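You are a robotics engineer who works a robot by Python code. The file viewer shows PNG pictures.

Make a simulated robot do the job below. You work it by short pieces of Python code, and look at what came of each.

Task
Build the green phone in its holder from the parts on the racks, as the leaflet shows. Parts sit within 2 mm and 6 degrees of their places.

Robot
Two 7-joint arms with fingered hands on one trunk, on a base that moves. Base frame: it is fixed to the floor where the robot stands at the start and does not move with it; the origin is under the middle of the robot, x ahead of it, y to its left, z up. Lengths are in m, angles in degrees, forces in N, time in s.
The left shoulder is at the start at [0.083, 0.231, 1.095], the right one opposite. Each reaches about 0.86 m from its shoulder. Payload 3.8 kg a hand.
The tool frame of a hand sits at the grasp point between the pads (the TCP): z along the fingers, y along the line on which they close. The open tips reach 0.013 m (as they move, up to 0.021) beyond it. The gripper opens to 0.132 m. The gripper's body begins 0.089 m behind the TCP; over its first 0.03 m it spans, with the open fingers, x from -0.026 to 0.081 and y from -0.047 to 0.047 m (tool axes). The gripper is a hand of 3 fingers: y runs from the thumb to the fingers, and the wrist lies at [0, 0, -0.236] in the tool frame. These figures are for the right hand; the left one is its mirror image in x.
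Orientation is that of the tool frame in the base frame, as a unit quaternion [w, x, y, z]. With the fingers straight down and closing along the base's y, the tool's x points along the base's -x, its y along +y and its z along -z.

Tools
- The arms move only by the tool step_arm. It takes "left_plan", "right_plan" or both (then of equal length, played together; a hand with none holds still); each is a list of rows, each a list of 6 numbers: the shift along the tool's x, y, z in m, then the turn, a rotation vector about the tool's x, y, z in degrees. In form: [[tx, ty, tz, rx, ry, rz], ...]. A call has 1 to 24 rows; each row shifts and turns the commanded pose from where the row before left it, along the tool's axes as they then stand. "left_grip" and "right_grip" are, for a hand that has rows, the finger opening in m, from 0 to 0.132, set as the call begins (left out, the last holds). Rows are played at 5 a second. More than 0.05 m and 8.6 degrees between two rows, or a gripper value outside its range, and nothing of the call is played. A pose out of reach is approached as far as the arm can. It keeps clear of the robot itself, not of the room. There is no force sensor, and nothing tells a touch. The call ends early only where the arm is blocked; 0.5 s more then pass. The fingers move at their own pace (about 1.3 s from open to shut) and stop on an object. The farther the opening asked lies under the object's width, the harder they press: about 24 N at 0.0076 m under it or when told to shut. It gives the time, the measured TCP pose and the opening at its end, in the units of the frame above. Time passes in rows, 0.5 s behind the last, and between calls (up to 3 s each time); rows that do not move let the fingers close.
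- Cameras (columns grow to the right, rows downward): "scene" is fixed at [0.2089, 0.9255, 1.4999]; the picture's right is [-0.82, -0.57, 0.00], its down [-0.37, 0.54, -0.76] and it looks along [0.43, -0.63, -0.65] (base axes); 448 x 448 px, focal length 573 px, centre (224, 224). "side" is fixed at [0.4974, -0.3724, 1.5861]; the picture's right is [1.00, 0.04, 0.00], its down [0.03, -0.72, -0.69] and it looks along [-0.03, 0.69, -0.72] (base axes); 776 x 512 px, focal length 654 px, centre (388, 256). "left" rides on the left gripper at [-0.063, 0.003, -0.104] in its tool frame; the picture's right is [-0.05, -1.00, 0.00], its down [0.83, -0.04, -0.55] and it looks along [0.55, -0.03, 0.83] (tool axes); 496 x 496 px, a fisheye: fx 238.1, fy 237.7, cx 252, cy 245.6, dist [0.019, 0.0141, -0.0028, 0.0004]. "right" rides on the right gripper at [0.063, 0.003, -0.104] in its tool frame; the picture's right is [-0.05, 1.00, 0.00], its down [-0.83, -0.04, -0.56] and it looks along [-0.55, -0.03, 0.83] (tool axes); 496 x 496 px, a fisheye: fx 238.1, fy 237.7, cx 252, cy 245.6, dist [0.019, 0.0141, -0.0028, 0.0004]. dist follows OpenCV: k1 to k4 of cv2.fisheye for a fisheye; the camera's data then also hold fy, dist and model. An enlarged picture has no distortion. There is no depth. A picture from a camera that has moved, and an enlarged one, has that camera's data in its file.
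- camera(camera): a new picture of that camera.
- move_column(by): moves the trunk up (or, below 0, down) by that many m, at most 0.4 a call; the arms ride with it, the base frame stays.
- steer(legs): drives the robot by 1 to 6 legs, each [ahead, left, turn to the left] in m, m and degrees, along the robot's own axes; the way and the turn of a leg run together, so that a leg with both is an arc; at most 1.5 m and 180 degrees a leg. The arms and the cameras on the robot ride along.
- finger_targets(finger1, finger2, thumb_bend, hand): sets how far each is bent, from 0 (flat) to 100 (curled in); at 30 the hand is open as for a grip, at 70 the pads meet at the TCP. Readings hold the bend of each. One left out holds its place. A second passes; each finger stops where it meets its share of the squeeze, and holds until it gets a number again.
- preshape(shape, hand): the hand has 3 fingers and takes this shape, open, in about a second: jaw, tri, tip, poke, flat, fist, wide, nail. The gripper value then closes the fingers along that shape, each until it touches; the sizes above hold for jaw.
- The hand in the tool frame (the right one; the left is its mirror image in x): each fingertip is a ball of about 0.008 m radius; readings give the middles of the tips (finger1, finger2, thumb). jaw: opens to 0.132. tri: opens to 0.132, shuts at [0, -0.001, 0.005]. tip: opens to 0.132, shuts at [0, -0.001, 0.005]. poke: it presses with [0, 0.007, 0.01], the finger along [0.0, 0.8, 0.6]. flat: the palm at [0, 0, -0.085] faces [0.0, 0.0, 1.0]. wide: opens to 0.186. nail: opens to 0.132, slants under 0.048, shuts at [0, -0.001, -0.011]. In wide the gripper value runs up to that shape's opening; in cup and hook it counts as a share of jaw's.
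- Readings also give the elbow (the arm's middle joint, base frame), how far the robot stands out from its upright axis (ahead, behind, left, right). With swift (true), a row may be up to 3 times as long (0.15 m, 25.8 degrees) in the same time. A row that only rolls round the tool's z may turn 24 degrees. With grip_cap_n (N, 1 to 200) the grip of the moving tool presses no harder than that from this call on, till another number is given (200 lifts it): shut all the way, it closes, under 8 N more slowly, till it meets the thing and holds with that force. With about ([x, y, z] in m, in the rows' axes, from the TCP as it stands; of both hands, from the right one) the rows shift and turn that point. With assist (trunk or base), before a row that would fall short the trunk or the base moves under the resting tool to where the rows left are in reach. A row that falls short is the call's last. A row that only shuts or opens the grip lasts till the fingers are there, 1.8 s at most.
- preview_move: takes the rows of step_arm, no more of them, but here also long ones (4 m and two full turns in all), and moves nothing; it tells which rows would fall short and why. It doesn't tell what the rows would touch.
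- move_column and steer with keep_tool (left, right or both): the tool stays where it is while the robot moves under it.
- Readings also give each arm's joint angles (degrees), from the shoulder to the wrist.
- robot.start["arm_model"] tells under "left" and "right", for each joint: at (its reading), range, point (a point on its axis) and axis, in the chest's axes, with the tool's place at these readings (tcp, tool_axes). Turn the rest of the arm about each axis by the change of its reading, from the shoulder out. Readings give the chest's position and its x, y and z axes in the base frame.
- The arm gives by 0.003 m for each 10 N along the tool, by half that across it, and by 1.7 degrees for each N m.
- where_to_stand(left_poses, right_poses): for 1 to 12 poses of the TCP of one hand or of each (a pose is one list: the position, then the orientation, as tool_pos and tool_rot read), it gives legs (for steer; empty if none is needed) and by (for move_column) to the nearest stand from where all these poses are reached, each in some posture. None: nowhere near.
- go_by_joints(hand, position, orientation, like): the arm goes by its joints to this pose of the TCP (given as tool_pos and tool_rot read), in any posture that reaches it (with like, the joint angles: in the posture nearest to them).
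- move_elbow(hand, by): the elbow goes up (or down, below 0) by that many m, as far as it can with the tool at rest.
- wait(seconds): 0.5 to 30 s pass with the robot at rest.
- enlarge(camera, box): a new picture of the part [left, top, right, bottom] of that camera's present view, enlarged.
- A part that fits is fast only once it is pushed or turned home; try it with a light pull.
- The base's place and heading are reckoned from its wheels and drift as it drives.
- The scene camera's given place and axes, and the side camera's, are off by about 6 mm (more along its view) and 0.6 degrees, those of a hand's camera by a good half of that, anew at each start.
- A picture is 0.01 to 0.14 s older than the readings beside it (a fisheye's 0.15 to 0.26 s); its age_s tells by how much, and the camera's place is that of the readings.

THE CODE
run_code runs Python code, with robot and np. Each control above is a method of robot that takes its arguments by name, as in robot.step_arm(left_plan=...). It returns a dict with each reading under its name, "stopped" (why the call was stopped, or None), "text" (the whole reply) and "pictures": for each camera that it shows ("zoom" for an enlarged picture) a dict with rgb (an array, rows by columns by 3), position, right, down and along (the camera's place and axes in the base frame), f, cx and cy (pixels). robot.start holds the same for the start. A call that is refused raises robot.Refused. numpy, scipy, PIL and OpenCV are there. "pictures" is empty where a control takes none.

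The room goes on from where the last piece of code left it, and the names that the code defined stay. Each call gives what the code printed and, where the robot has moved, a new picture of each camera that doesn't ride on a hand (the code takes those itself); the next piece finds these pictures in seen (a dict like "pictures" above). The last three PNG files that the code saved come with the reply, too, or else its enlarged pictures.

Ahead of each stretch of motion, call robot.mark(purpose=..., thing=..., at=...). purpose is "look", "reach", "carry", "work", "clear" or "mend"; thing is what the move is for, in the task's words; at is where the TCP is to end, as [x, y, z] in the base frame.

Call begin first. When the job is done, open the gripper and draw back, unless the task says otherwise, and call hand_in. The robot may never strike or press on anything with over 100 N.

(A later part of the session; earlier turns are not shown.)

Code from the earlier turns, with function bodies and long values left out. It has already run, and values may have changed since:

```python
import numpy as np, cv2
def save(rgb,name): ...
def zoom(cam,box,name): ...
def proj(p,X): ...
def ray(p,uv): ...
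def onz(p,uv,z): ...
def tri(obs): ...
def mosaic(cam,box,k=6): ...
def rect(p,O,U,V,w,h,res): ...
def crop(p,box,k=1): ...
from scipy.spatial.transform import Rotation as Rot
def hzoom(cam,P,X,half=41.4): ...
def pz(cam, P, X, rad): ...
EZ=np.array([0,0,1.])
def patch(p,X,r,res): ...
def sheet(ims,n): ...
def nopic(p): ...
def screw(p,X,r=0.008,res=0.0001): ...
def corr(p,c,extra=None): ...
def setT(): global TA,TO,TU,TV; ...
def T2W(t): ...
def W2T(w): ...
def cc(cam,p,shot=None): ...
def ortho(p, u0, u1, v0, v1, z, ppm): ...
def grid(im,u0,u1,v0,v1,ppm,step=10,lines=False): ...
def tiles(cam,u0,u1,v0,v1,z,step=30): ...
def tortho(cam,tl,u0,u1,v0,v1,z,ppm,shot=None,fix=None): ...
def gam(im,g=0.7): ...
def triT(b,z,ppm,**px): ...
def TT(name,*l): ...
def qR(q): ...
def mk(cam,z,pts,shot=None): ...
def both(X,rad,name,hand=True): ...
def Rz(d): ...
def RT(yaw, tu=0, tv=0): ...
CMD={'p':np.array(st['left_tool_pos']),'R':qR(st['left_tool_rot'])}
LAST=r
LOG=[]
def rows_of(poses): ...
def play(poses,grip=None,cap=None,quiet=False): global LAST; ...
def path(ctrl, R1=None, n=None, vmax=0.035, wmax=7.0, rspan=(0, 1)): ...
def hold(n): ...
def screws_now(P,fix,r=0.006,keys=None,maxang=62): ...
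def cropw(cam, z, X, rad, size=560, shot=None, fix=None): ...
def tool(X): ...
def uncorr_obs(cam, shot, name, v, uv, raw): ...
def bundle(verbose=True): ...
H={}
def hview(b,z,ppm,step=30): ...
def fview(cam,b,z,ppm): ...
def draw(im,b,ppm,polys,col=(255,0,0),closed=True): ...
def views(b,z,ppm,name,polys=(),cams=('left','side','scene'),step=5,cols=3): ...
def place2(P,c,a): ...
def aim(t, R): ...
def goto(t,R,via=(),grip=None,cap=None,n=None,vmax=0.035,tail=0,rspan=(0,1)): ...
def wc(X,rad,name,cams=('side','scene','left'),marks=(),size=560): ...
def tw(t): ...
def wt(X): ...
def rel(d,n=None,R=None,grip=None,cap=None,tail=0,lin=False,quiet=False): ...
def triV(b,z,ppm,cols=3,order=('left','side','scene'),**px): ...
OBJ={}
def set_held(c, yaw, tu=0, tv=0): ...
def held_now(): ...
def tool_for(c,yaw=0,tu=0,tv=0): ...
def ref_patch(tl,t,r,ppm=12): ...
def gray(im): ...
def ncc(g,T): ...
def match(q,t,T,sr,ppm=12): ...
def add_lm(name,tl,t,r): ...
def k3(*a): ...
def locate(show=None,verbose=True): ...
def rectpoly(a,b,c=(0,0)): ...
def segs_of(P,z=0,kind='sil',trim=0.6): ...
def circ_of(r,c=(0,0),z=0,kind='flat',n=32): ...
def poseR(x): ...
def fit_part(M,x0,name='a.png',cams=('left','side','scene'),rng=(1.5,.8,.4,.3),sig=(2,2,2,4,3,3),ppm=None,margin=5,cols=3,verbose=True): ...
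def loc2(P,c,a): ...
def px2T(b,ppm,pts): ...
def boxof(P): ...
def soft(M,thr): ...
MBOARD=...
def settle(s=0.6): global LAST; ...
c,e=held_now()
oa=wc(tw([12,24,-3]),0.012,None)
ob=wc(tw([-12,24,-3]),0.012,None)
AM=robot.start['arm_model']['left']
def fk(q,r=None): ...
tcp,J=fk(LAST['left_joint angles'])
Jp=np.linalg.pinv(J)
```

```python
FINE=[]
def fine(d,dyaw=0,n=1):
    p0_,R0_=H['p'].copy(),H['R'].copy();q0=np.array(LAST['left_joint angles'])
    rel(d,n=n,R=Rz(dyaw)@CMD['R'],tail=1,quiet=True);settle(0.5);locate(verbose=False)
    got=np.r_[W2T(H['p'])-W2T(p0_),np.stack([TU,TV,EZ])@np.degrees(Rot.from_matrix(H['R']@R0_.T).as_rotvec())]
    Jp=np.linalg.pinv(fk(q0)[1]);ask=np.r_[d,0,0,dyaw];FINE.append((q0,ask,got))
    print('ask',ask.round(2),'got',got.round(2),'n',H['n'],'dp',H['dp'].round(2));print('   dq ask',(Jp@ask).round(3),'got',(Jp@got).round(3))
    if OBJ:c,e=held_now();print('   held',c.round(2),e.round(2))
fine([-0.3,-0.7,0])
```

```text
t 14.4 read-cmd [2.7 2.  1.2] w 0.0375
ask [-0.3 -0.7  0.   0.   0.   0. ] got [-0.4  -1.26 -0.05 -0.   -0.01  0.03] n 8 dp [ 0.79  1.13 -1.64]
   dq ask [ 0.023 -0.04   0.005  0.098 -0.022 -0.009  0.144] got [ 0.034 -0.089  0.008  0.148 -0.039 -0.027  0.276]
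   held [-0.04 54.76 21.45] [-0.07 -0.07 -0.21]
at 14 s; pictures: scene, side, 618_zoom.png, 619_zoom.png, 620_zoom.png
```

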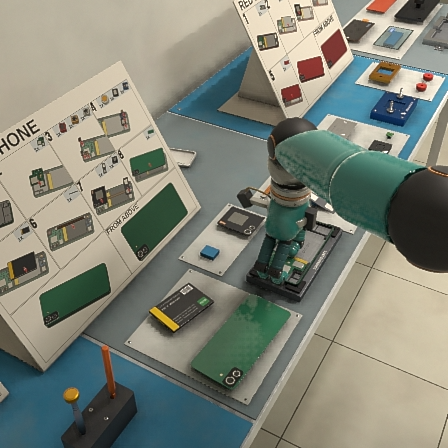

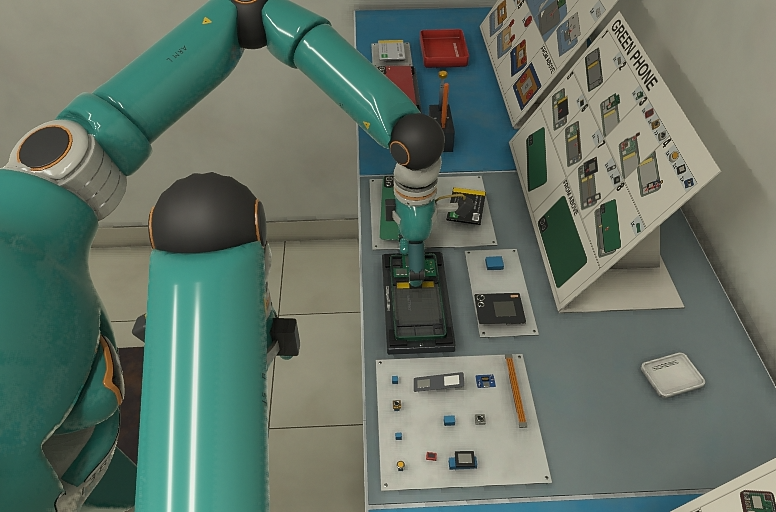

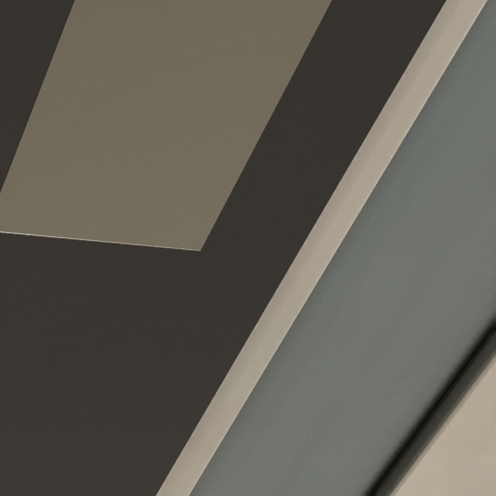

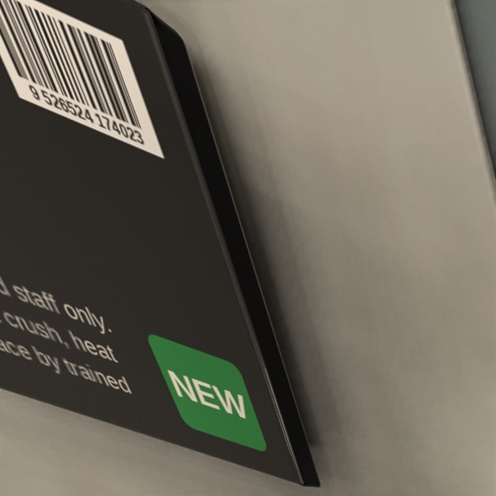

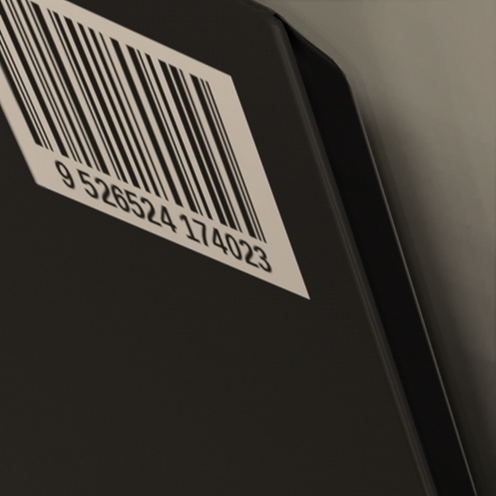

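```python
DOT=np.zeros((8,8,3),np.uint8)
def nopics(): save(DOT,'dot.png')
print(LAST['left_joint angles'],LAST['chest position'])
fine([0,0,0]);print(LAST['left_joint angles'],LAST['chest position'])
c,e=held_now()
if abs(c[1]-55.3)>0.2:
    fine([0,0.6*(55.3-c[1]),0]);print(LAST['left_joint angles'],LAST['chest position'])
nopics()
```

```text
[122.8, 85.1, -105.0, 104.2, -77.5, 70.9, -44.8] [0.0393, -0.0004, 1.0785]
t 15.4 read-cmd [2.7 2.  1.1] w 0.0375
ask [0 0 0 0 0 0] got [-0.   -0.04 -0.04  0.01  0.   -0.02] n 8 dp [ 0.78  1.09 -1.67]
   dq ask [0. 0. 0. 0. 0. 0. 0.] got [-0.002 -0.009 -0.002  0.002 -0.007 -0.001 -0.005]
   held [-0.05 54.72 21.41] [-0.09 -0.07 -0.2 ]
[122.8, 85.1, -105.0, 104.2, -77.5, 70.9, -44.8] [0.0393, -0.0004, 1.0785]
t 16.4 read-cmd [2.7 1.7 1.1] w 0.0375
ask [0.   0.35 0.   0.   0.   0.  ] got [-0.    0.02  0.01  0.    0.    0.01] n 8 dp [ 0.78  0.76 -1.66]
   dq ask [-0.007  0.04  -0.005 -0.011  0.002  0.003 -0.052] got [ 0.001 -0.001 -0.    -0.006  0.006  0.005  0.005]
   held [-0.05 54.74 21.42] [-0.08 -0.06 -0.2 ]
[122.8, 85.1, -105.0, 104.2, -77.5, 70.9, -44.8] [0.0393, -0.0004, 1.0785]
at 16 s; pictures: scene, side, dot.png
```

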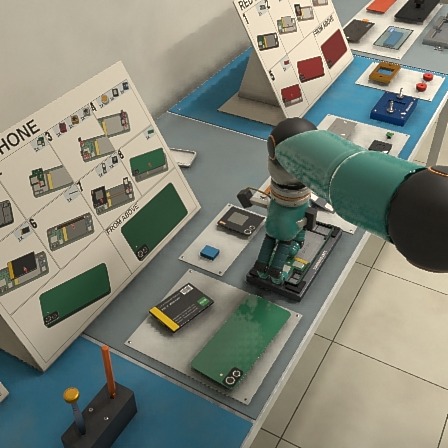

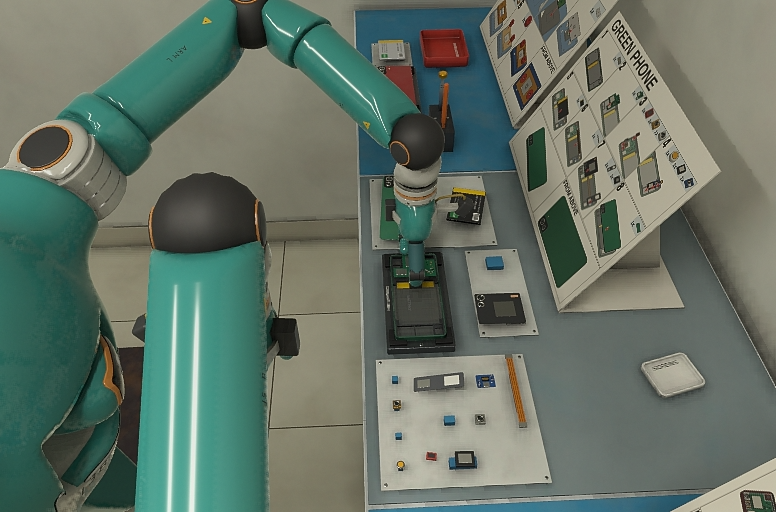

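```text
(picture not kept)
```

```python
fine([0,0.3,0]);print(LAST['left_joint angles'])
c,e=held_now();x=fit_part(MBOARD,np.r_[c,e],sig=(2,2,2,2,.3,.3))
```

```text
t 17.4 read-cmd [2.8 1.4 1.1] w 0.0375
ask [0.  0.3 0.  0.  0.  0. ] got [-0.   -0.01 -0.   -0.    0.   -0.  ] n 8 dp [ 0.78  0.45 -1.67]
   dq ask [-0.006  0.034 -0.004 -0.009  0.001  0.002 -0.045] got [-0.    -0.001  0.    -0.001  0.001  0.    -0.001]
   held [-0.05 54.73 21.42] [-0.08 -0.07 -0.2 ]
[122.8, 85.1, -105.0, 104.2, -77.5, 70.9, -44.8]
fit [-0.1  54.86 21.46 -0.28 -0.9  -0.5 ] ['left 161/207', 'side 109/163', 'scene 54/58']
at 17 s; pictures: scene, side, a.png
```

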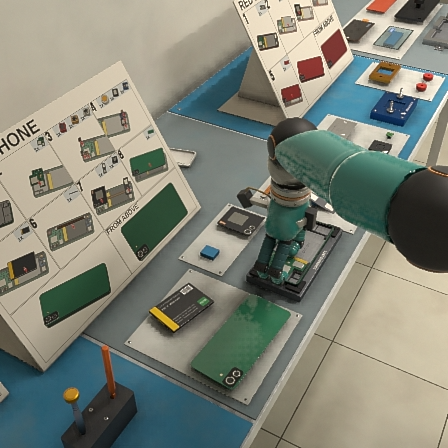

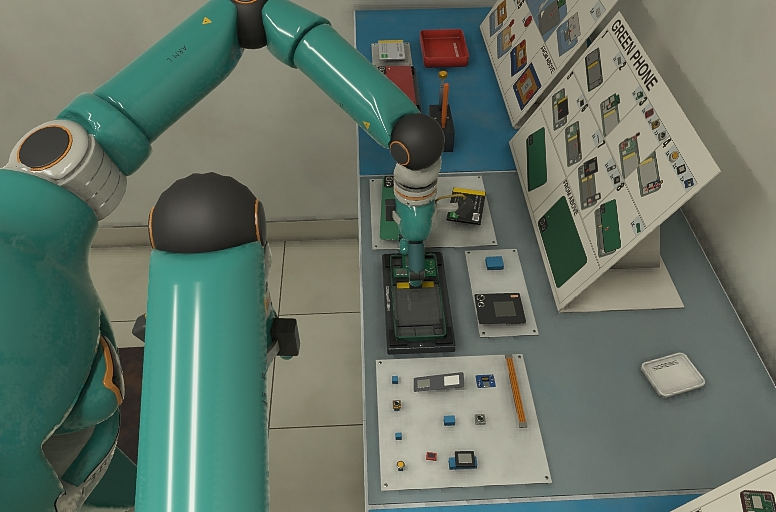

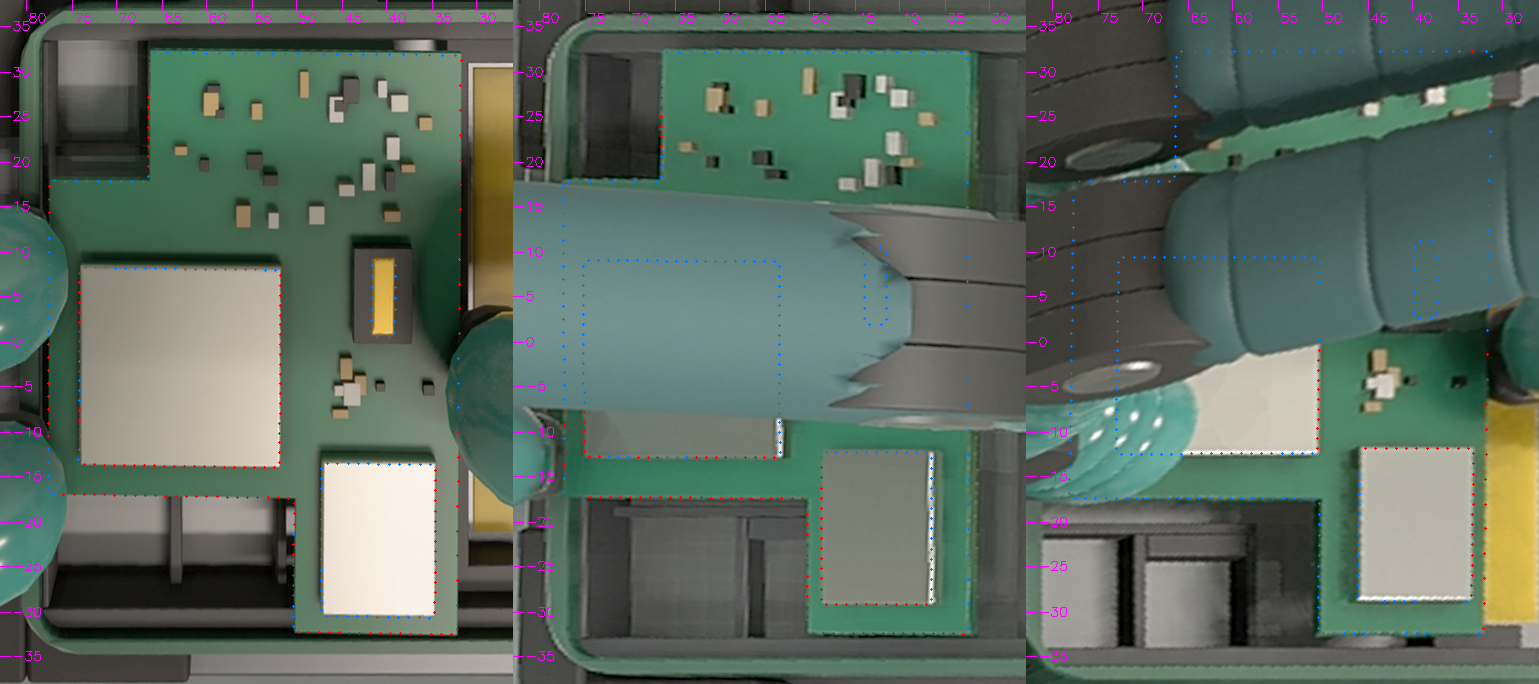

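```python
fine([0,-0.1,-0.6]);print(LAST['left_joint angles']);nopics()
```

```text
t 18.4 read-cmd [0.5 1.2 0.6] w 0.0375
ask [ 0.  -0.1 -0.6  0.   0.   0. ] got [-1.39  0.39 -1.14  0.02 -0.04  0.01] n 8 dp [-0.61  0.94 -2.2 ]
   dq ask [-0.058 -0.038 -0.024  0.002 -0.039 -0.08   0.028] got [-0.076  0.19  -0.083  0.376 -0.213 -0.183  0.198]
   held [-1.44 55.12 20.28] [-0.07 -0.05 -0.24]
[122.7, 85.2, -105.0, 104.5, -77.6, 70.8, -44.6]
at 18 s; pictures: scene, side, dot.png
```

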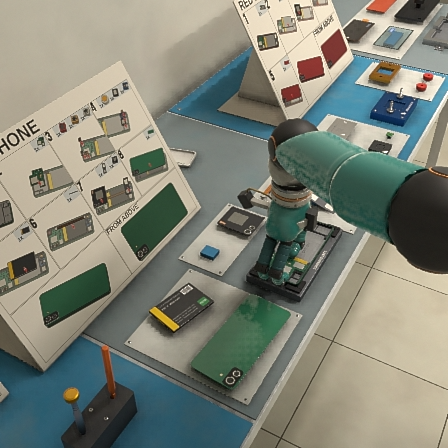

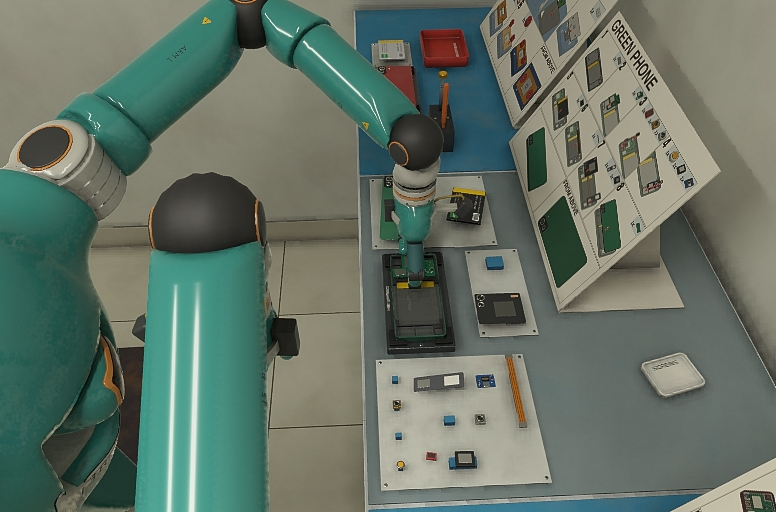

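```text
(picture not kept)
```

```python
def fine(d,dyaw=0,n=1):
    p0_,R0_=H['p'].copy(),H['R'].copy();q0=np.array(LAST['left_joint angles'])
    q=CMD['p']+(d[0]*TU+d[1]*TV+d[2]*EZ)*1e-3
    ps=[(CMD['p']+(q-CMD['p'])*k/n,Rz(dyaw*k/n)@CMD['R']) for k in range(1,n+1)];play(ps,quiet=True);settle(0.7);locate(verbose=False)
    got=np.r_[W2T(H['p'])-W2T(p0_),np.stack([TU,TV,EZ])@np.degrees(Rot.from_matrix(H['R']@R0_.T).as_rotvec())]
    ask=np.r_[d,0,0,dyaw];FINE.append((q0,ask,got))
    print('ask',ask.round(2),'got',got.round(2),'n',H['n'],'dp',H['dp'].round(2),'ex',(H['ex'][:3]*1e3).round(1))
    if OBJ:c,e=held_now();print('   held',c.round(2),e.round(2))
fine([1.05,0.1,0.15],n=3);nopics()
```

```text
t 19.8 read-cmd [-0.2  0.6  0.2] w 0.0375
ask [1.05 0.1  0.15 0.   0.   0.  ] got [ 0.87  0.46 -0.03 -0.01  0.02 -0.01] n 8 dp [-0.78  1.3  -2.38] ex [-0.  -1.4  2. ]
   held [-0.57 55.58 20.26] [-0.08 -0.06 -0.22]
at 20 s; pictures: scene, side, dot.png
```

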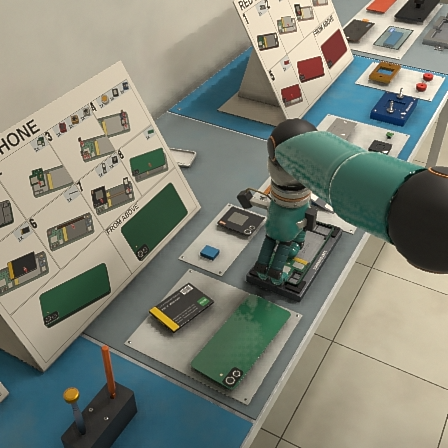

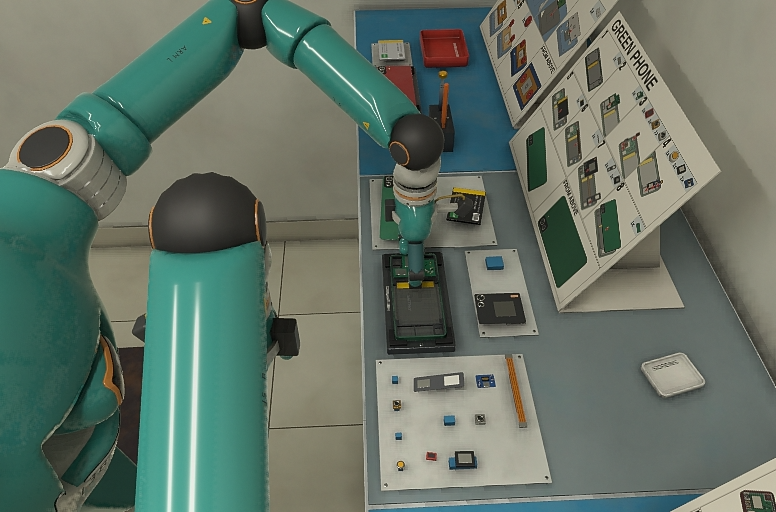

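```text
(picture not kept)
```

```python
fine([0.45,-0.3,0.2],n=2);nopics()
```

```text
t 21.0 read-cmd [1.8 1.6 1. ] w 0.0375
ask [ 0.45 -0.3   0.2   0.    0.    0.  ] got [ 1.29 -0.35  0.27  0.01  0.04 -0.  ] n 8 dp [ 0.05  1.25 -2.31] ex [-0.6 -0.1  2.5]
   held [ 0.72 55.22 20.53] [-0.08 -0.05 -0.18]
at 21 s; pictures: scene, side, dot.png
```

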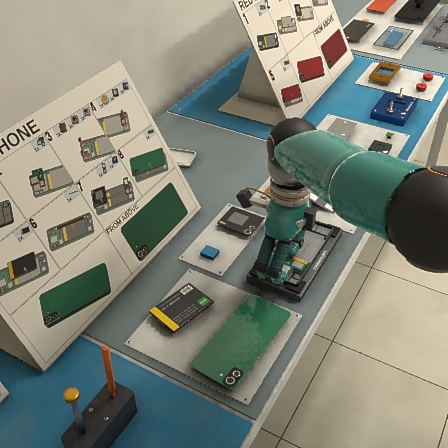

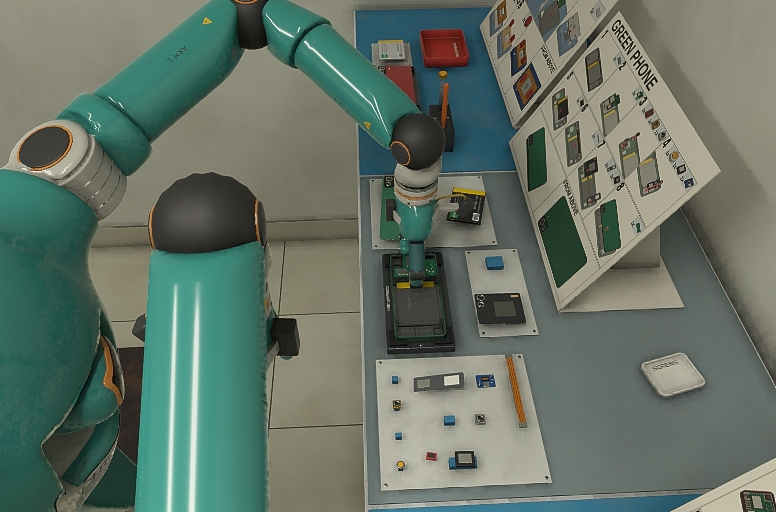

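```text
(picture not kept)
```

```python
for d in([-.36,.04,0],[-.36,.04,0],[0,0,-.3],[0,0,-.3]):
    fine(d)
    if np.linalg.norm(FINE[-1][2][:3])>0.15:break
nopics()
```

```text
t 22.0 read-cmd [2.3 1.6 1. ] w 0.0375
ask [-0.36  0.04  0.    0.    0.    0.  ] got [ 0.08 -0.02  0.69 -0.02 -0.03  0.  ] n 8 dp [ 0.49  1.19 -1.62] ex [-0.5  0.3  1.9]
   held [ 0.8  55.21 21.21] [-0.08 -0.07 -0.21]
at 22 s; pictures: scene, side, dot.png
```

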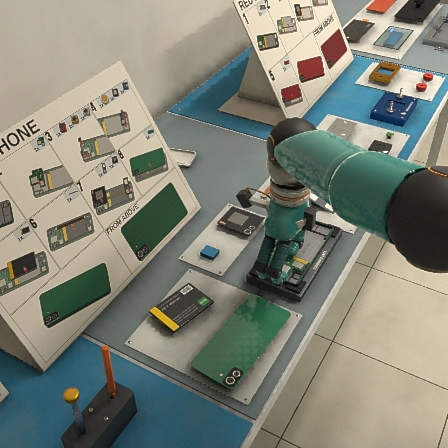

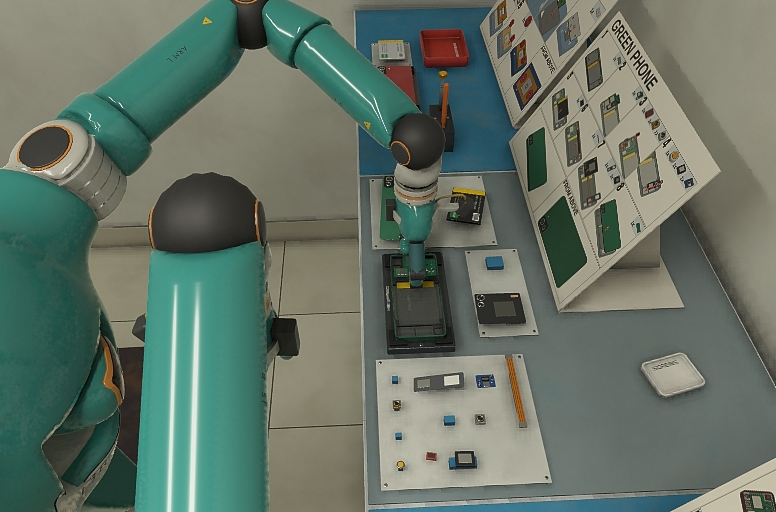

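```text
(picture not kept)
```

```python
def servo(tgt,tol=(.28,.3,.7),dps=None,tries=8,get=None):
    # bring the held part (or get()) to tgt; the landing error is random, so aim by its running mean
    get=get or (lambda:held_now()[0]);dps=list(dps or [])+[H['dp'].copy()];tgt=np.asarray(tgt,float)
    for i in range(tries+1):
        e=tgt-get();print('  off',(-e).round(2),'dp',H['dp'].round(2),'n',H['n'])
        if np.all(np.abs(e)<=tol) or i==tries:break
        d=e+H['dp']-np.mean(dps,0)
        if np.linalg.norm(d)<.1:d=d/max(np.linalg.norm(d),1e-6)*.1
        play([(CMD['p']+(d[0]*TU+d[1]*TV+d[2]*EZ)*1e-3,CMD['R'])],quiet=True);globals().update(LAST=robot.wait(seconds=.6));locate(verbose=False);dps.append(H['dp'].copy())
    H['dps']=dps;return np.all(np.abs(e)<=tol)
ok=servo([0.03,55.25,20.7],dps=[np.array(a) for a in([.57,.94,-1.96],[.89,1.69,-1.59],[.79,1.13,-1.64],[-.61,.94,-2.2],[-.78,1.3,-2.38],[.05,1.25,-2.31])]);print(ok)
c,e=held_now();x=fit_part(MBOARD,np.r_[c,e],sig=(2,2,2,2,.3,.3))
```

```text
off [ 0.77 -0.04  0.51] dp [ 0.49  1.19 -1.62] n 8
  off [-0.63  0.39 -0.44] dp [-0.43  1.59 -2.4 ] n 7
  off [-0.08 -0.47 -0.49] dp [ 0.04  0.79 -2.5 ] n 7
  off [-0.13 -0.69  0.68] dp [-0.02  0.49 -1.4 ] n 8
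  off [-0.62  0.14 -0.09] dp [-0.52  1.28 -2.09] n 8
  off [ 0.68 -0.15 -0.45] dp [ 0.68  1.   -2.47] n 8
  off [ 0.71 -0.19 -0.43] dp [ 0.8   0.94 -2.48] n 8
  off [ 0.72 -0.17  0.59] dp [ 0.9   0.94 -1.51] n 8
  off [ 0.7  -0.15  0.55] dp [ 0.91  0.95 -1.46] n 8
False
fit [ 0.69 55.58 20.83 -0.35 -1.7   0.04] ['left 155/206', 'side 102/155', 'scene 53/59']
at 30 s; pictures: scene, side, a.png
```

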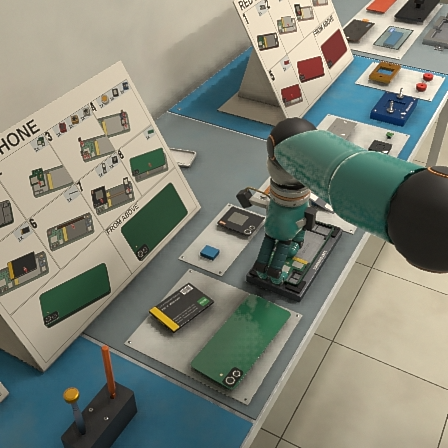

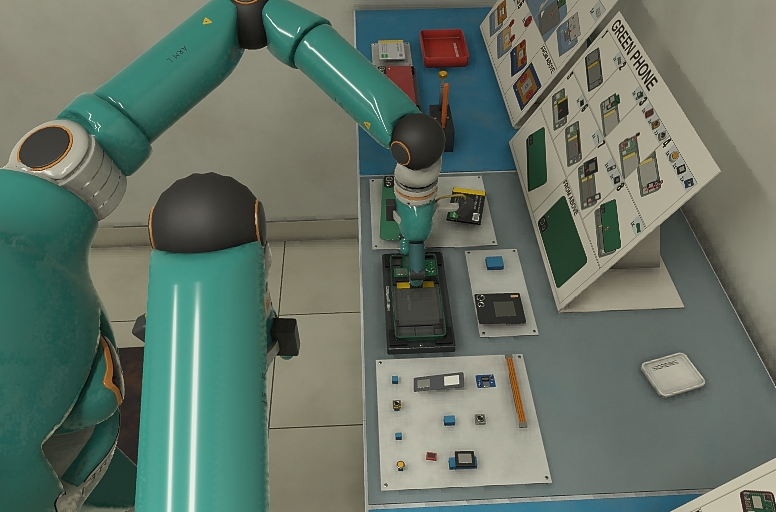

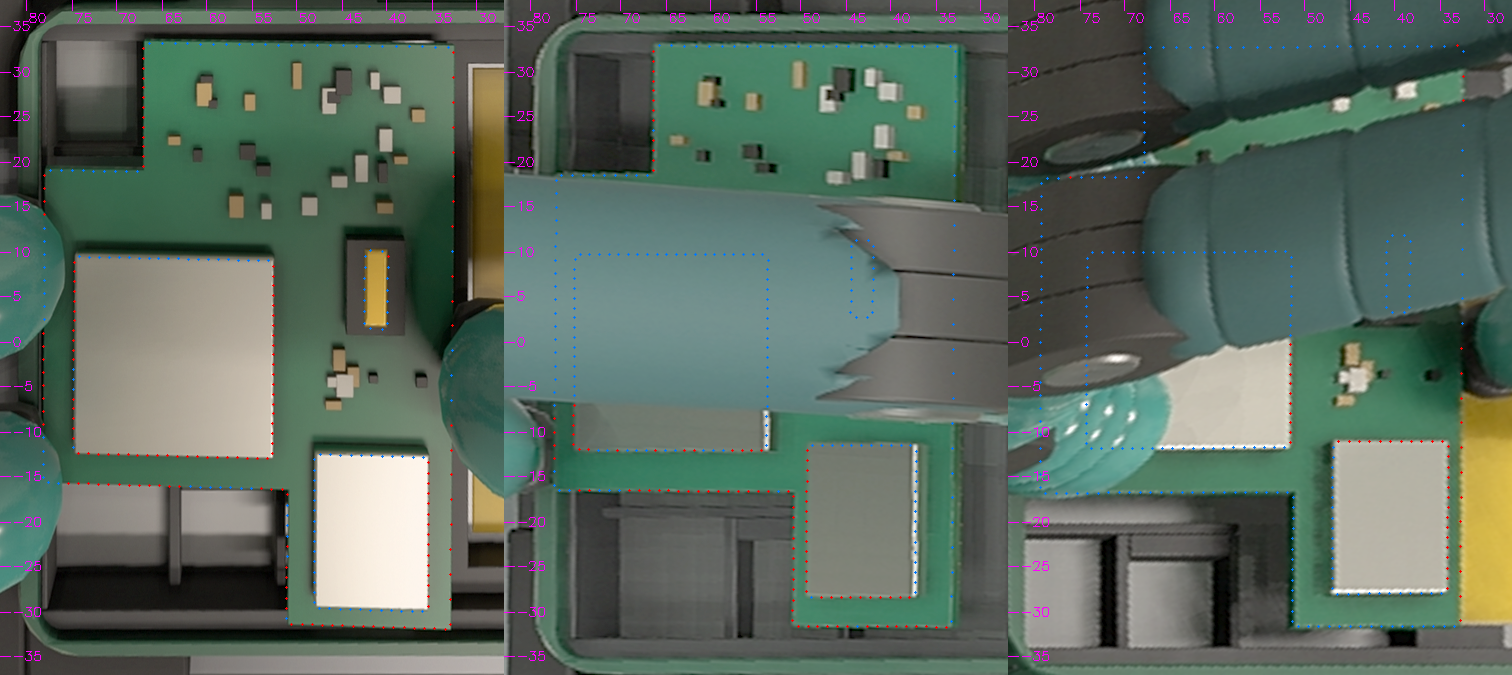

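```python
LA=28.5
def E1(): return np.array([np.cos(np.radians(LA)),np.sin(np.radians(LA)),0])
def E2(): return np.array([-np.sin(np.radians(LA)),np.cos(np.radians(LA)),0])
set_held(x[:3],x[3])
fine(-E1(),dyaw=0.35)
c,e=held_now();x=fit_part(MBOARD,np.r_[c,e[0],-1.5,0],sig=(2,2,2,2,.5,.3))
```

```text
held at [-1.51 -1.2  -3.62]
t 31.5 read-cmd [1.8 0.6 1.4] w 0.0372
ask [-0.88 -0.48 -0.    0.    0.    0.35] got [-1.43 -0.86 -0.18  0.01 -0.03  0.51] n 8 dp [ 0.36  0.57 -1.64] ex [-1.  -0.3  2.2]
   held [-0.73 54.73 20.65] [ 0.16  0.01 -0.03]
fit [-0.69 54.74 20.68  0.14 -1.69  0.02] ['left 156/207', 'side 95/163', 'scene 53/59']
at 31 s; pictures: scene, side, a.png
```

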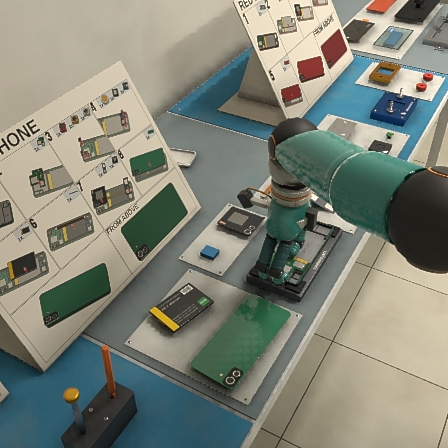

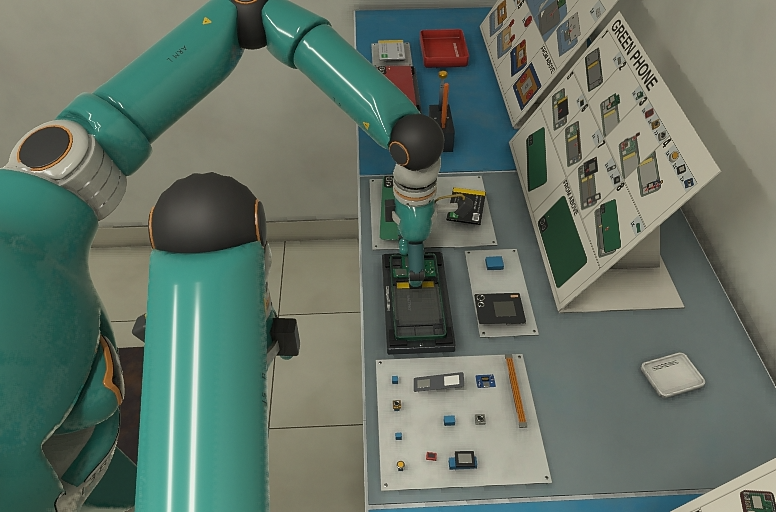

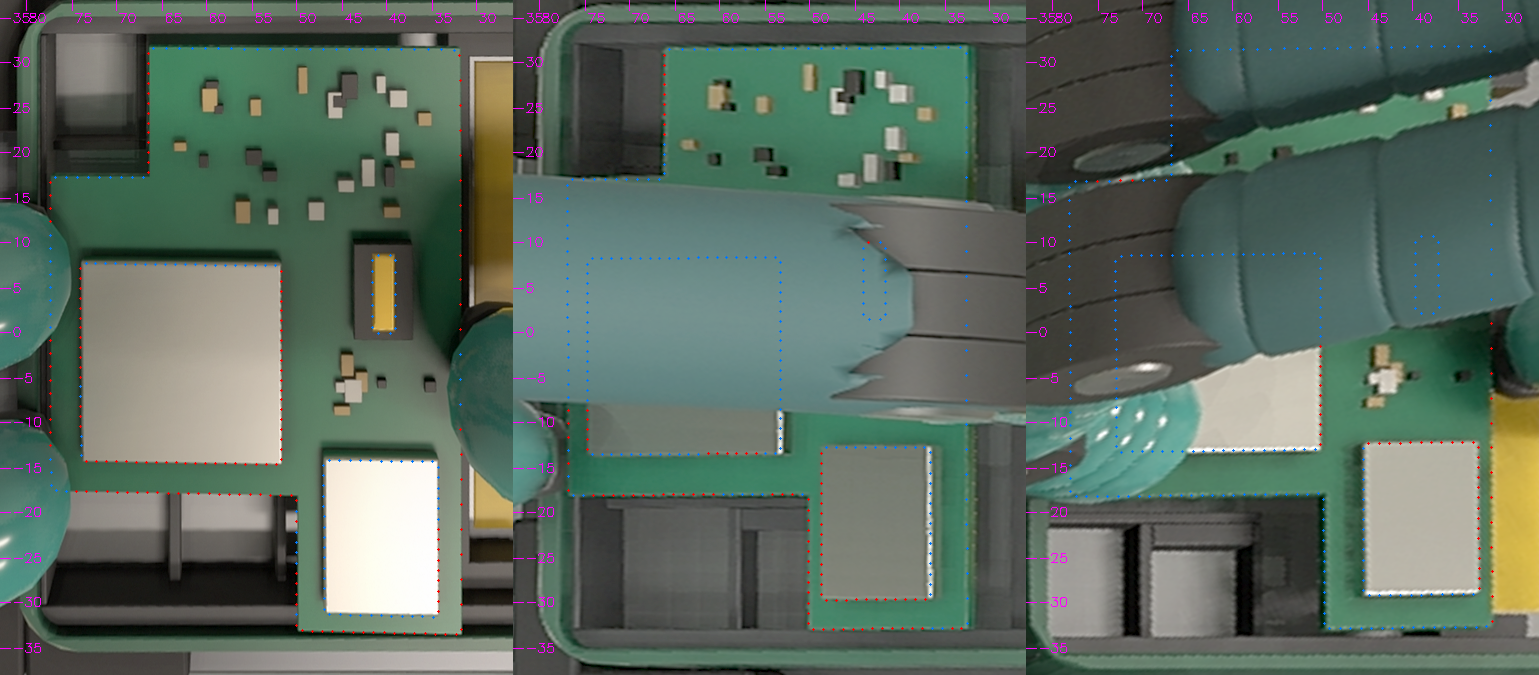

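```python
dpl=[(.57,.94,-1.96),(.89,1.69,-1.59),(.79,1.13,-1.64),(.78,1.09,-1.67),(.78,.76,-1.66),(.78,.45,-1.67),(-.61,.94,-2.2),(-.78,1.3,-2.38),(.05,1.25,-2.31),(.49,1.19,-1.62)]+[tuple(a) for a in H['dps'][7:]]+[(.36,.57,-1.64)]
LG=LOG[5:];print(len(LG),len(dpl))
DAT=[]
for (p,R,r),dp in zip(LG,dpl):
    act=T2W(W2T(p)+np.array(dp));DAT.append((p*1e3,act*1e3))
a0=DAT[2][1]
for (c,a),(p,R,r) in zip(DAT,LG):
    d=a-a0;dT=np.array([d@TU,d@TV,d[2]]);print(c.round(2),a.round(2),'idx',np.array([dT@E1(),dT@E2(),dT[2]]).round(2),(np.array(r['left_tool_pos'])*1e3).round(1))
```

```text
19 19
[505.03 324.04 845.21] [505.52 325.03 843.25] idx [ 0.99 -0.02  0.08] [506.9 325.5 845.2]
[504.23 324.02 844.81] [504.97 325.79 843.22] idx [0.95 0.92 0.05] [505.1 325.6 845.5]
[503.99 323.3  844.81] [504.68 324.5  843.17] idx [0. 0. 0.] [506.6 325.4 845.9]
[503.99 323.3  844.81] [504.68 324.45 843.14] idx [-0.03 -0.03 -0.03] [506.7 325.3 845.9]
[503.96 323.65 844.81] [504.67 324.47 843.15] idx [-0.02 -0.02 -0.02] [506.7 325.3 845.9]
[503.94 323.95 844.81] [504.67 324.46 843.14] idx [-0.02 -0.02 -0.03] [506.7 325.3 845.9]
[503.95 323.85 844.21] [503.26 324.73 842.01] idx [-1.06  0.98 -1.16] [504.4 325.  844.9]
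[504.98 324.04 844.36] [504.09 325.26 841.98] idx [-0.07  0.97 -1.19] [504.8 324.6 844.7]
[505.46 323.78 844.56] [505.4  325.03 842.25] idx [ 0.89  0.05 -0.92] [506.7 323.6 843.9]
[505.1  323.79 844.56] [505.48 325.01 842.94] idx [ 0.95 -0.01 -0.23] [507.4 325.4 845.6]
[504.62 323.77 844.38] [504.05 325.32 841.98] idx [-0.07  1.04 -1.19] [505.3 323.7 844.9]
[504.69 323.73 844.44] [504.67 324.52 841.93] idx [ 0.    0.02 -1.23] [505.1 322.6 844.6]
[504.7  323.8  844.51] [504.64 324.29 843.11] idx [-0.15 -0.15 -0.06] [506.3 323.6 845.5]
[504.71 323.85 844.42] [504.08 325.08 842.33] idx [-0.18  0.82 -0.84] [504.4 323.8 843.2]
[504.81 323.84 844.44] [505.4  324.9  841.97] idx [ 0.82 -0.06 -1.2 ] [506.2 324.3 844.4]
[504.71 323.85 844.47] [505.43 324.86 841.99] idx [ 0.83 -0.11 -1.18] [506.2 324.2 844.4]
[504.63 323.87 844.52] [505.44 324.89 843.01] idx [ 0.85 -0.09 -0.15] [505.6 325.1 845.7]
[504.59 323.87 844.43] [505.42 324.9  842.97] idx [ 0.84 -0.07 -0.2 ] [505.6 325.1 845.7]
[503.76 323.32 844.43] [504.07 323.92 842.79] idx [-0.83 -0.14 -0.38] [505.5 323.8 845.7]
at 31 s; pictures: none, as the robot has not moved
```

```python
set_held(x[:3],x[3])
d=np.array([504.63,323.42,844.85])-CMD['p']*1e3
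fine([d@TU,d@TV,d[2]])
c,e=held_now();x=fit_part(MBOARD,np.r_[c,e[0],-1.5,0],sig=(2,2,2,2,.5,.3))
```

```text
held at [-1.55 -1.19 -3.64]
t 32.6 read-cmd [1.6 0.3 1.7] w 0.0372
ask [0.88 0.02 0.42 0.   0.   0.  ] got [ 0.89  0.48  1.03 -0.    0.02 -0.  ] n 8 dp [ 0.38  1.03 -1.03] ex [-0.8  0.6  1.9]
   held [ 0.2  55.22 21.71] [ 0.14 -0.    0.02]
fit [ 0.15 55.24 21.67  0.18 -1.78 -0.01] ['left 154/208', 'side 109/163', 'scene 52/60']
at 33 s; pictures: scene, side, a.png
```

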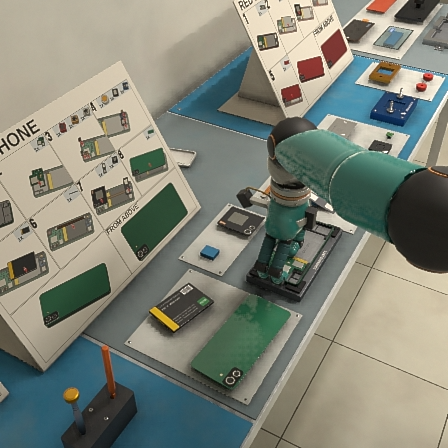

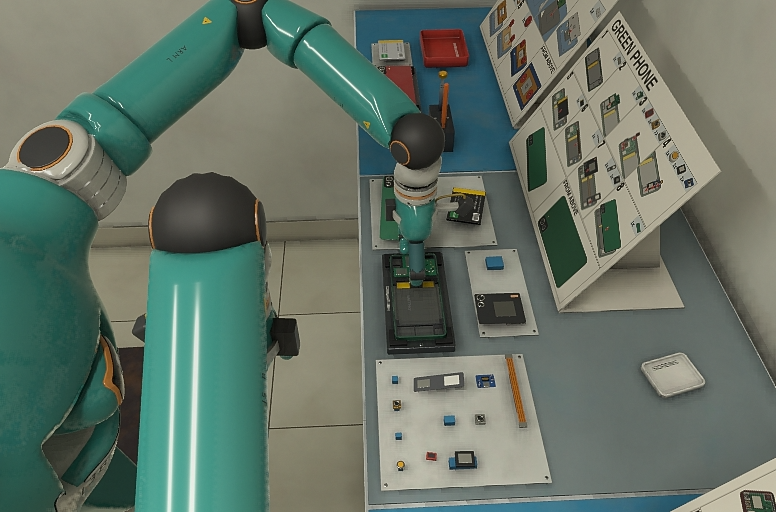

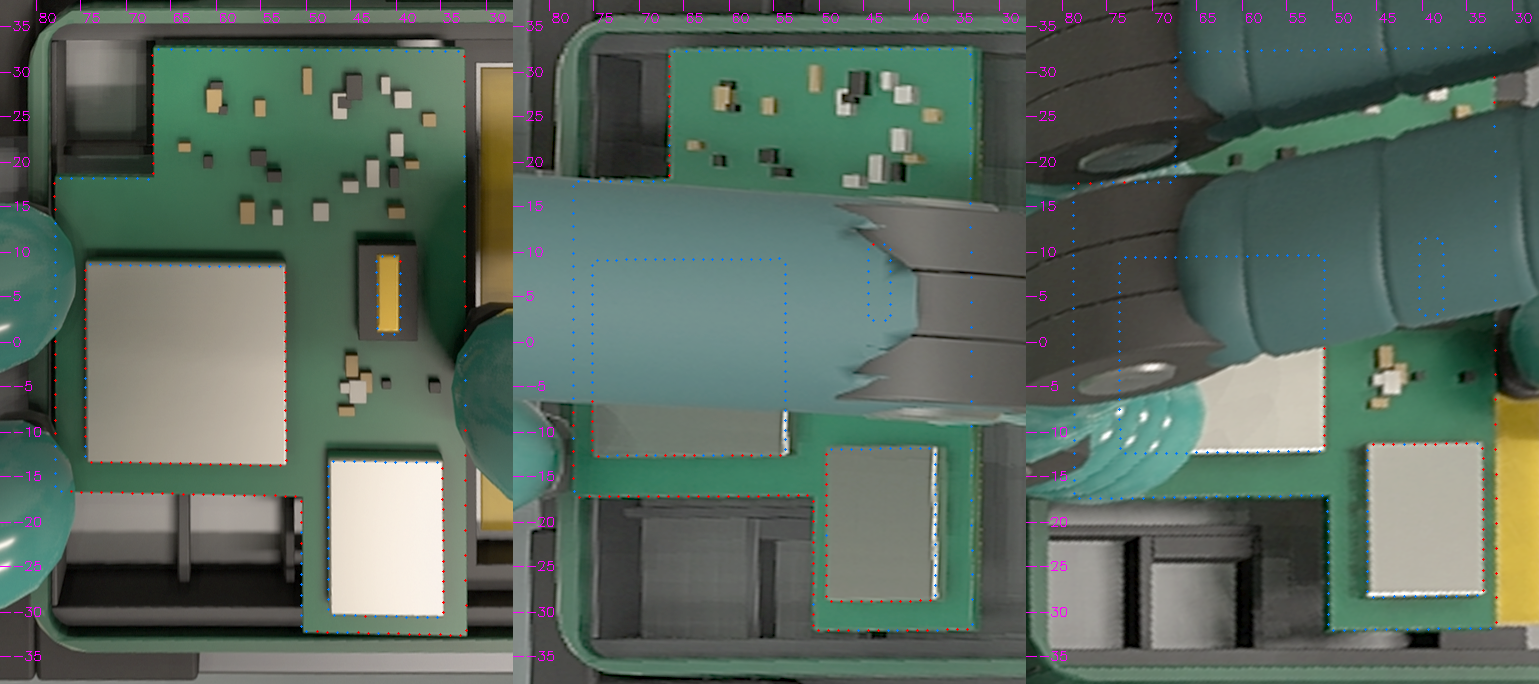

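```python
robot.mark(purpose='clear',thing='main board',at=[float(a) for a in H['p']])
r=play(hold(1),grip=0.044);settle(0.5);print(LAST['left_fingertips']);locate()
x=fit_part(MBOARD,np.r_[0,55.35,13.5,0,0,0],sig=(2,2,2,2,3,3))
```

```text
t 33.6 n 1 cmdT [-1.7 55.4 19.1] err [1.6 0.3 1.7] [-0.08  0.1   0.01] w 0.0424 stopped None
t 34.1 read-cmd [1.6 0.3 1.7] w 0.0426
[[-0.0123, 0.0299, -0.0099], [0.0116, 0.0298, -0.01], [0.0004, -0.033, -0.0122]]
loc 8/9 B+- M+- M-- uc0 uc1 uc2 uc3 bt0 rms 0.6 ex [-0.8  0.6  1.9] [ 0.04 -0.06  0.04] TCP [-1.36 56.43 18.08] -cmd [ 0.35  1.04 -1.  ] [ 0.02 -0.12  0.03]
fit [-0.06 55.51 13.3   0.37 -0.17 -0.11] ['left 150/224', 'side 120/157', 'scene 58/71']
at 34 s; pictures: scene, side, a.png
```

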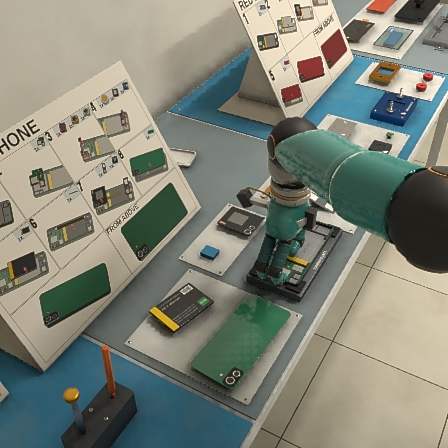

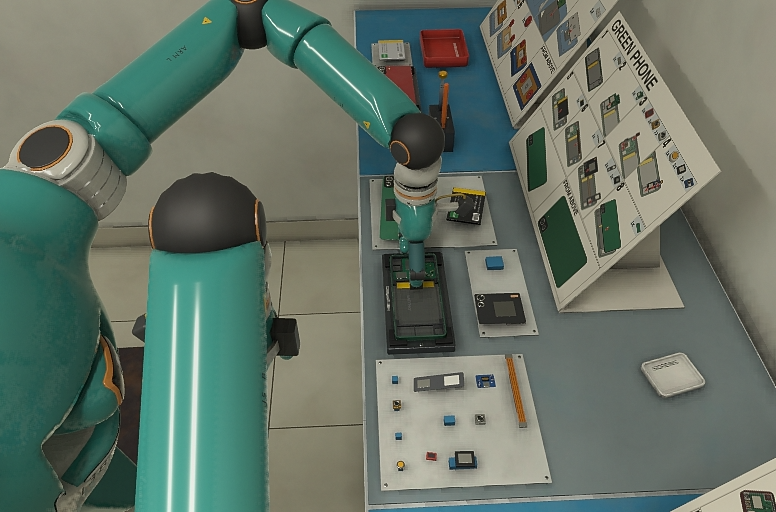

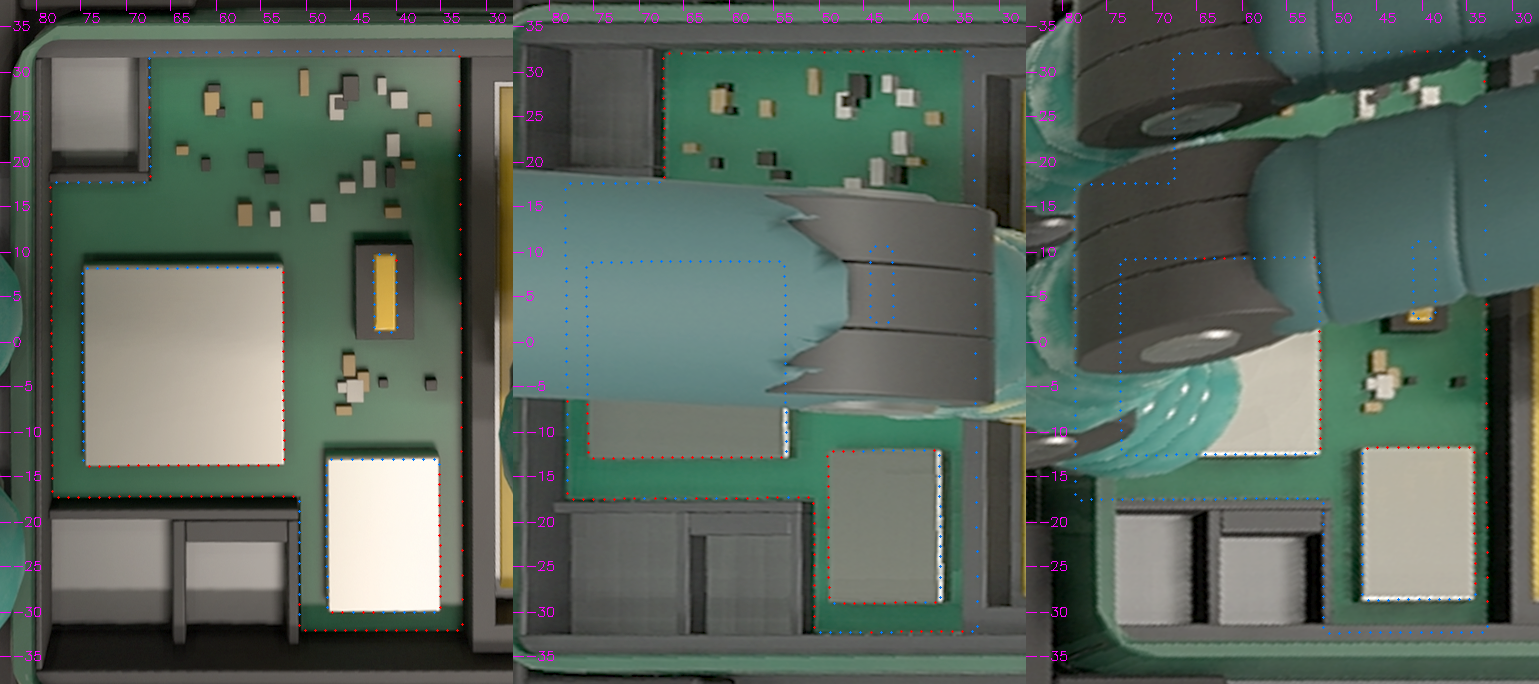

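```python
XB=x.copy()
robot.mark(purpose='work',thing='main board',at=[float(a) for a in T2W([-1,55,12])])
H['dp']=np.array([.15,1.1,-1.9])
p=CMD['p'].copy();q,_=aim([-1,55,12.3],CMD['R'])
ps=[(p+EZ*.001,CMD['R']),(p+EZ*.0015,CMD['R']),((p+q)/2+EZ*.003,CMD['R']),(q+EZ*.003,CMD['R']),(q+EZ*.0005,CMD['R']),(q-EZ*.002,CMD['R']),(q-EZ*.004,CMD['R'])]
play(ps,grip=0.004);settle(.5);print(LAST['left_fingertips']);locate()
oa=wc(tw([0,0,-3]),0.035,'b.png')
```

```text
t 36.0 n 7 cmdT [-1.2 53.9 10.2] err [ 0.7 -0.3  3.5] [ 0.16 -0.12 -0.1 ] w 0.0055 stopped None
t 36.5 read-cmd [ 0.8 -0.7  3.4] w 0.0037
[[-0.0125, 0.0091, -0.011], [0.0123, 0.0091, -0.0108], [-0.0003, -0.0112, -0.012]]
loc 8/9 M+- M-- bat2 uc0 uc1 uc2 uc3 bt0 rms 0.6 ex [-0.6 -0.1  1.5] [-0.1  -0.04 -0.03] TCP [-1.65 54.49 10.96] -cmd [-0.5   0.59  0.76] [ 0.21 -0.18  0.03]
at 36 s; pictures: scene, side, b.png
```

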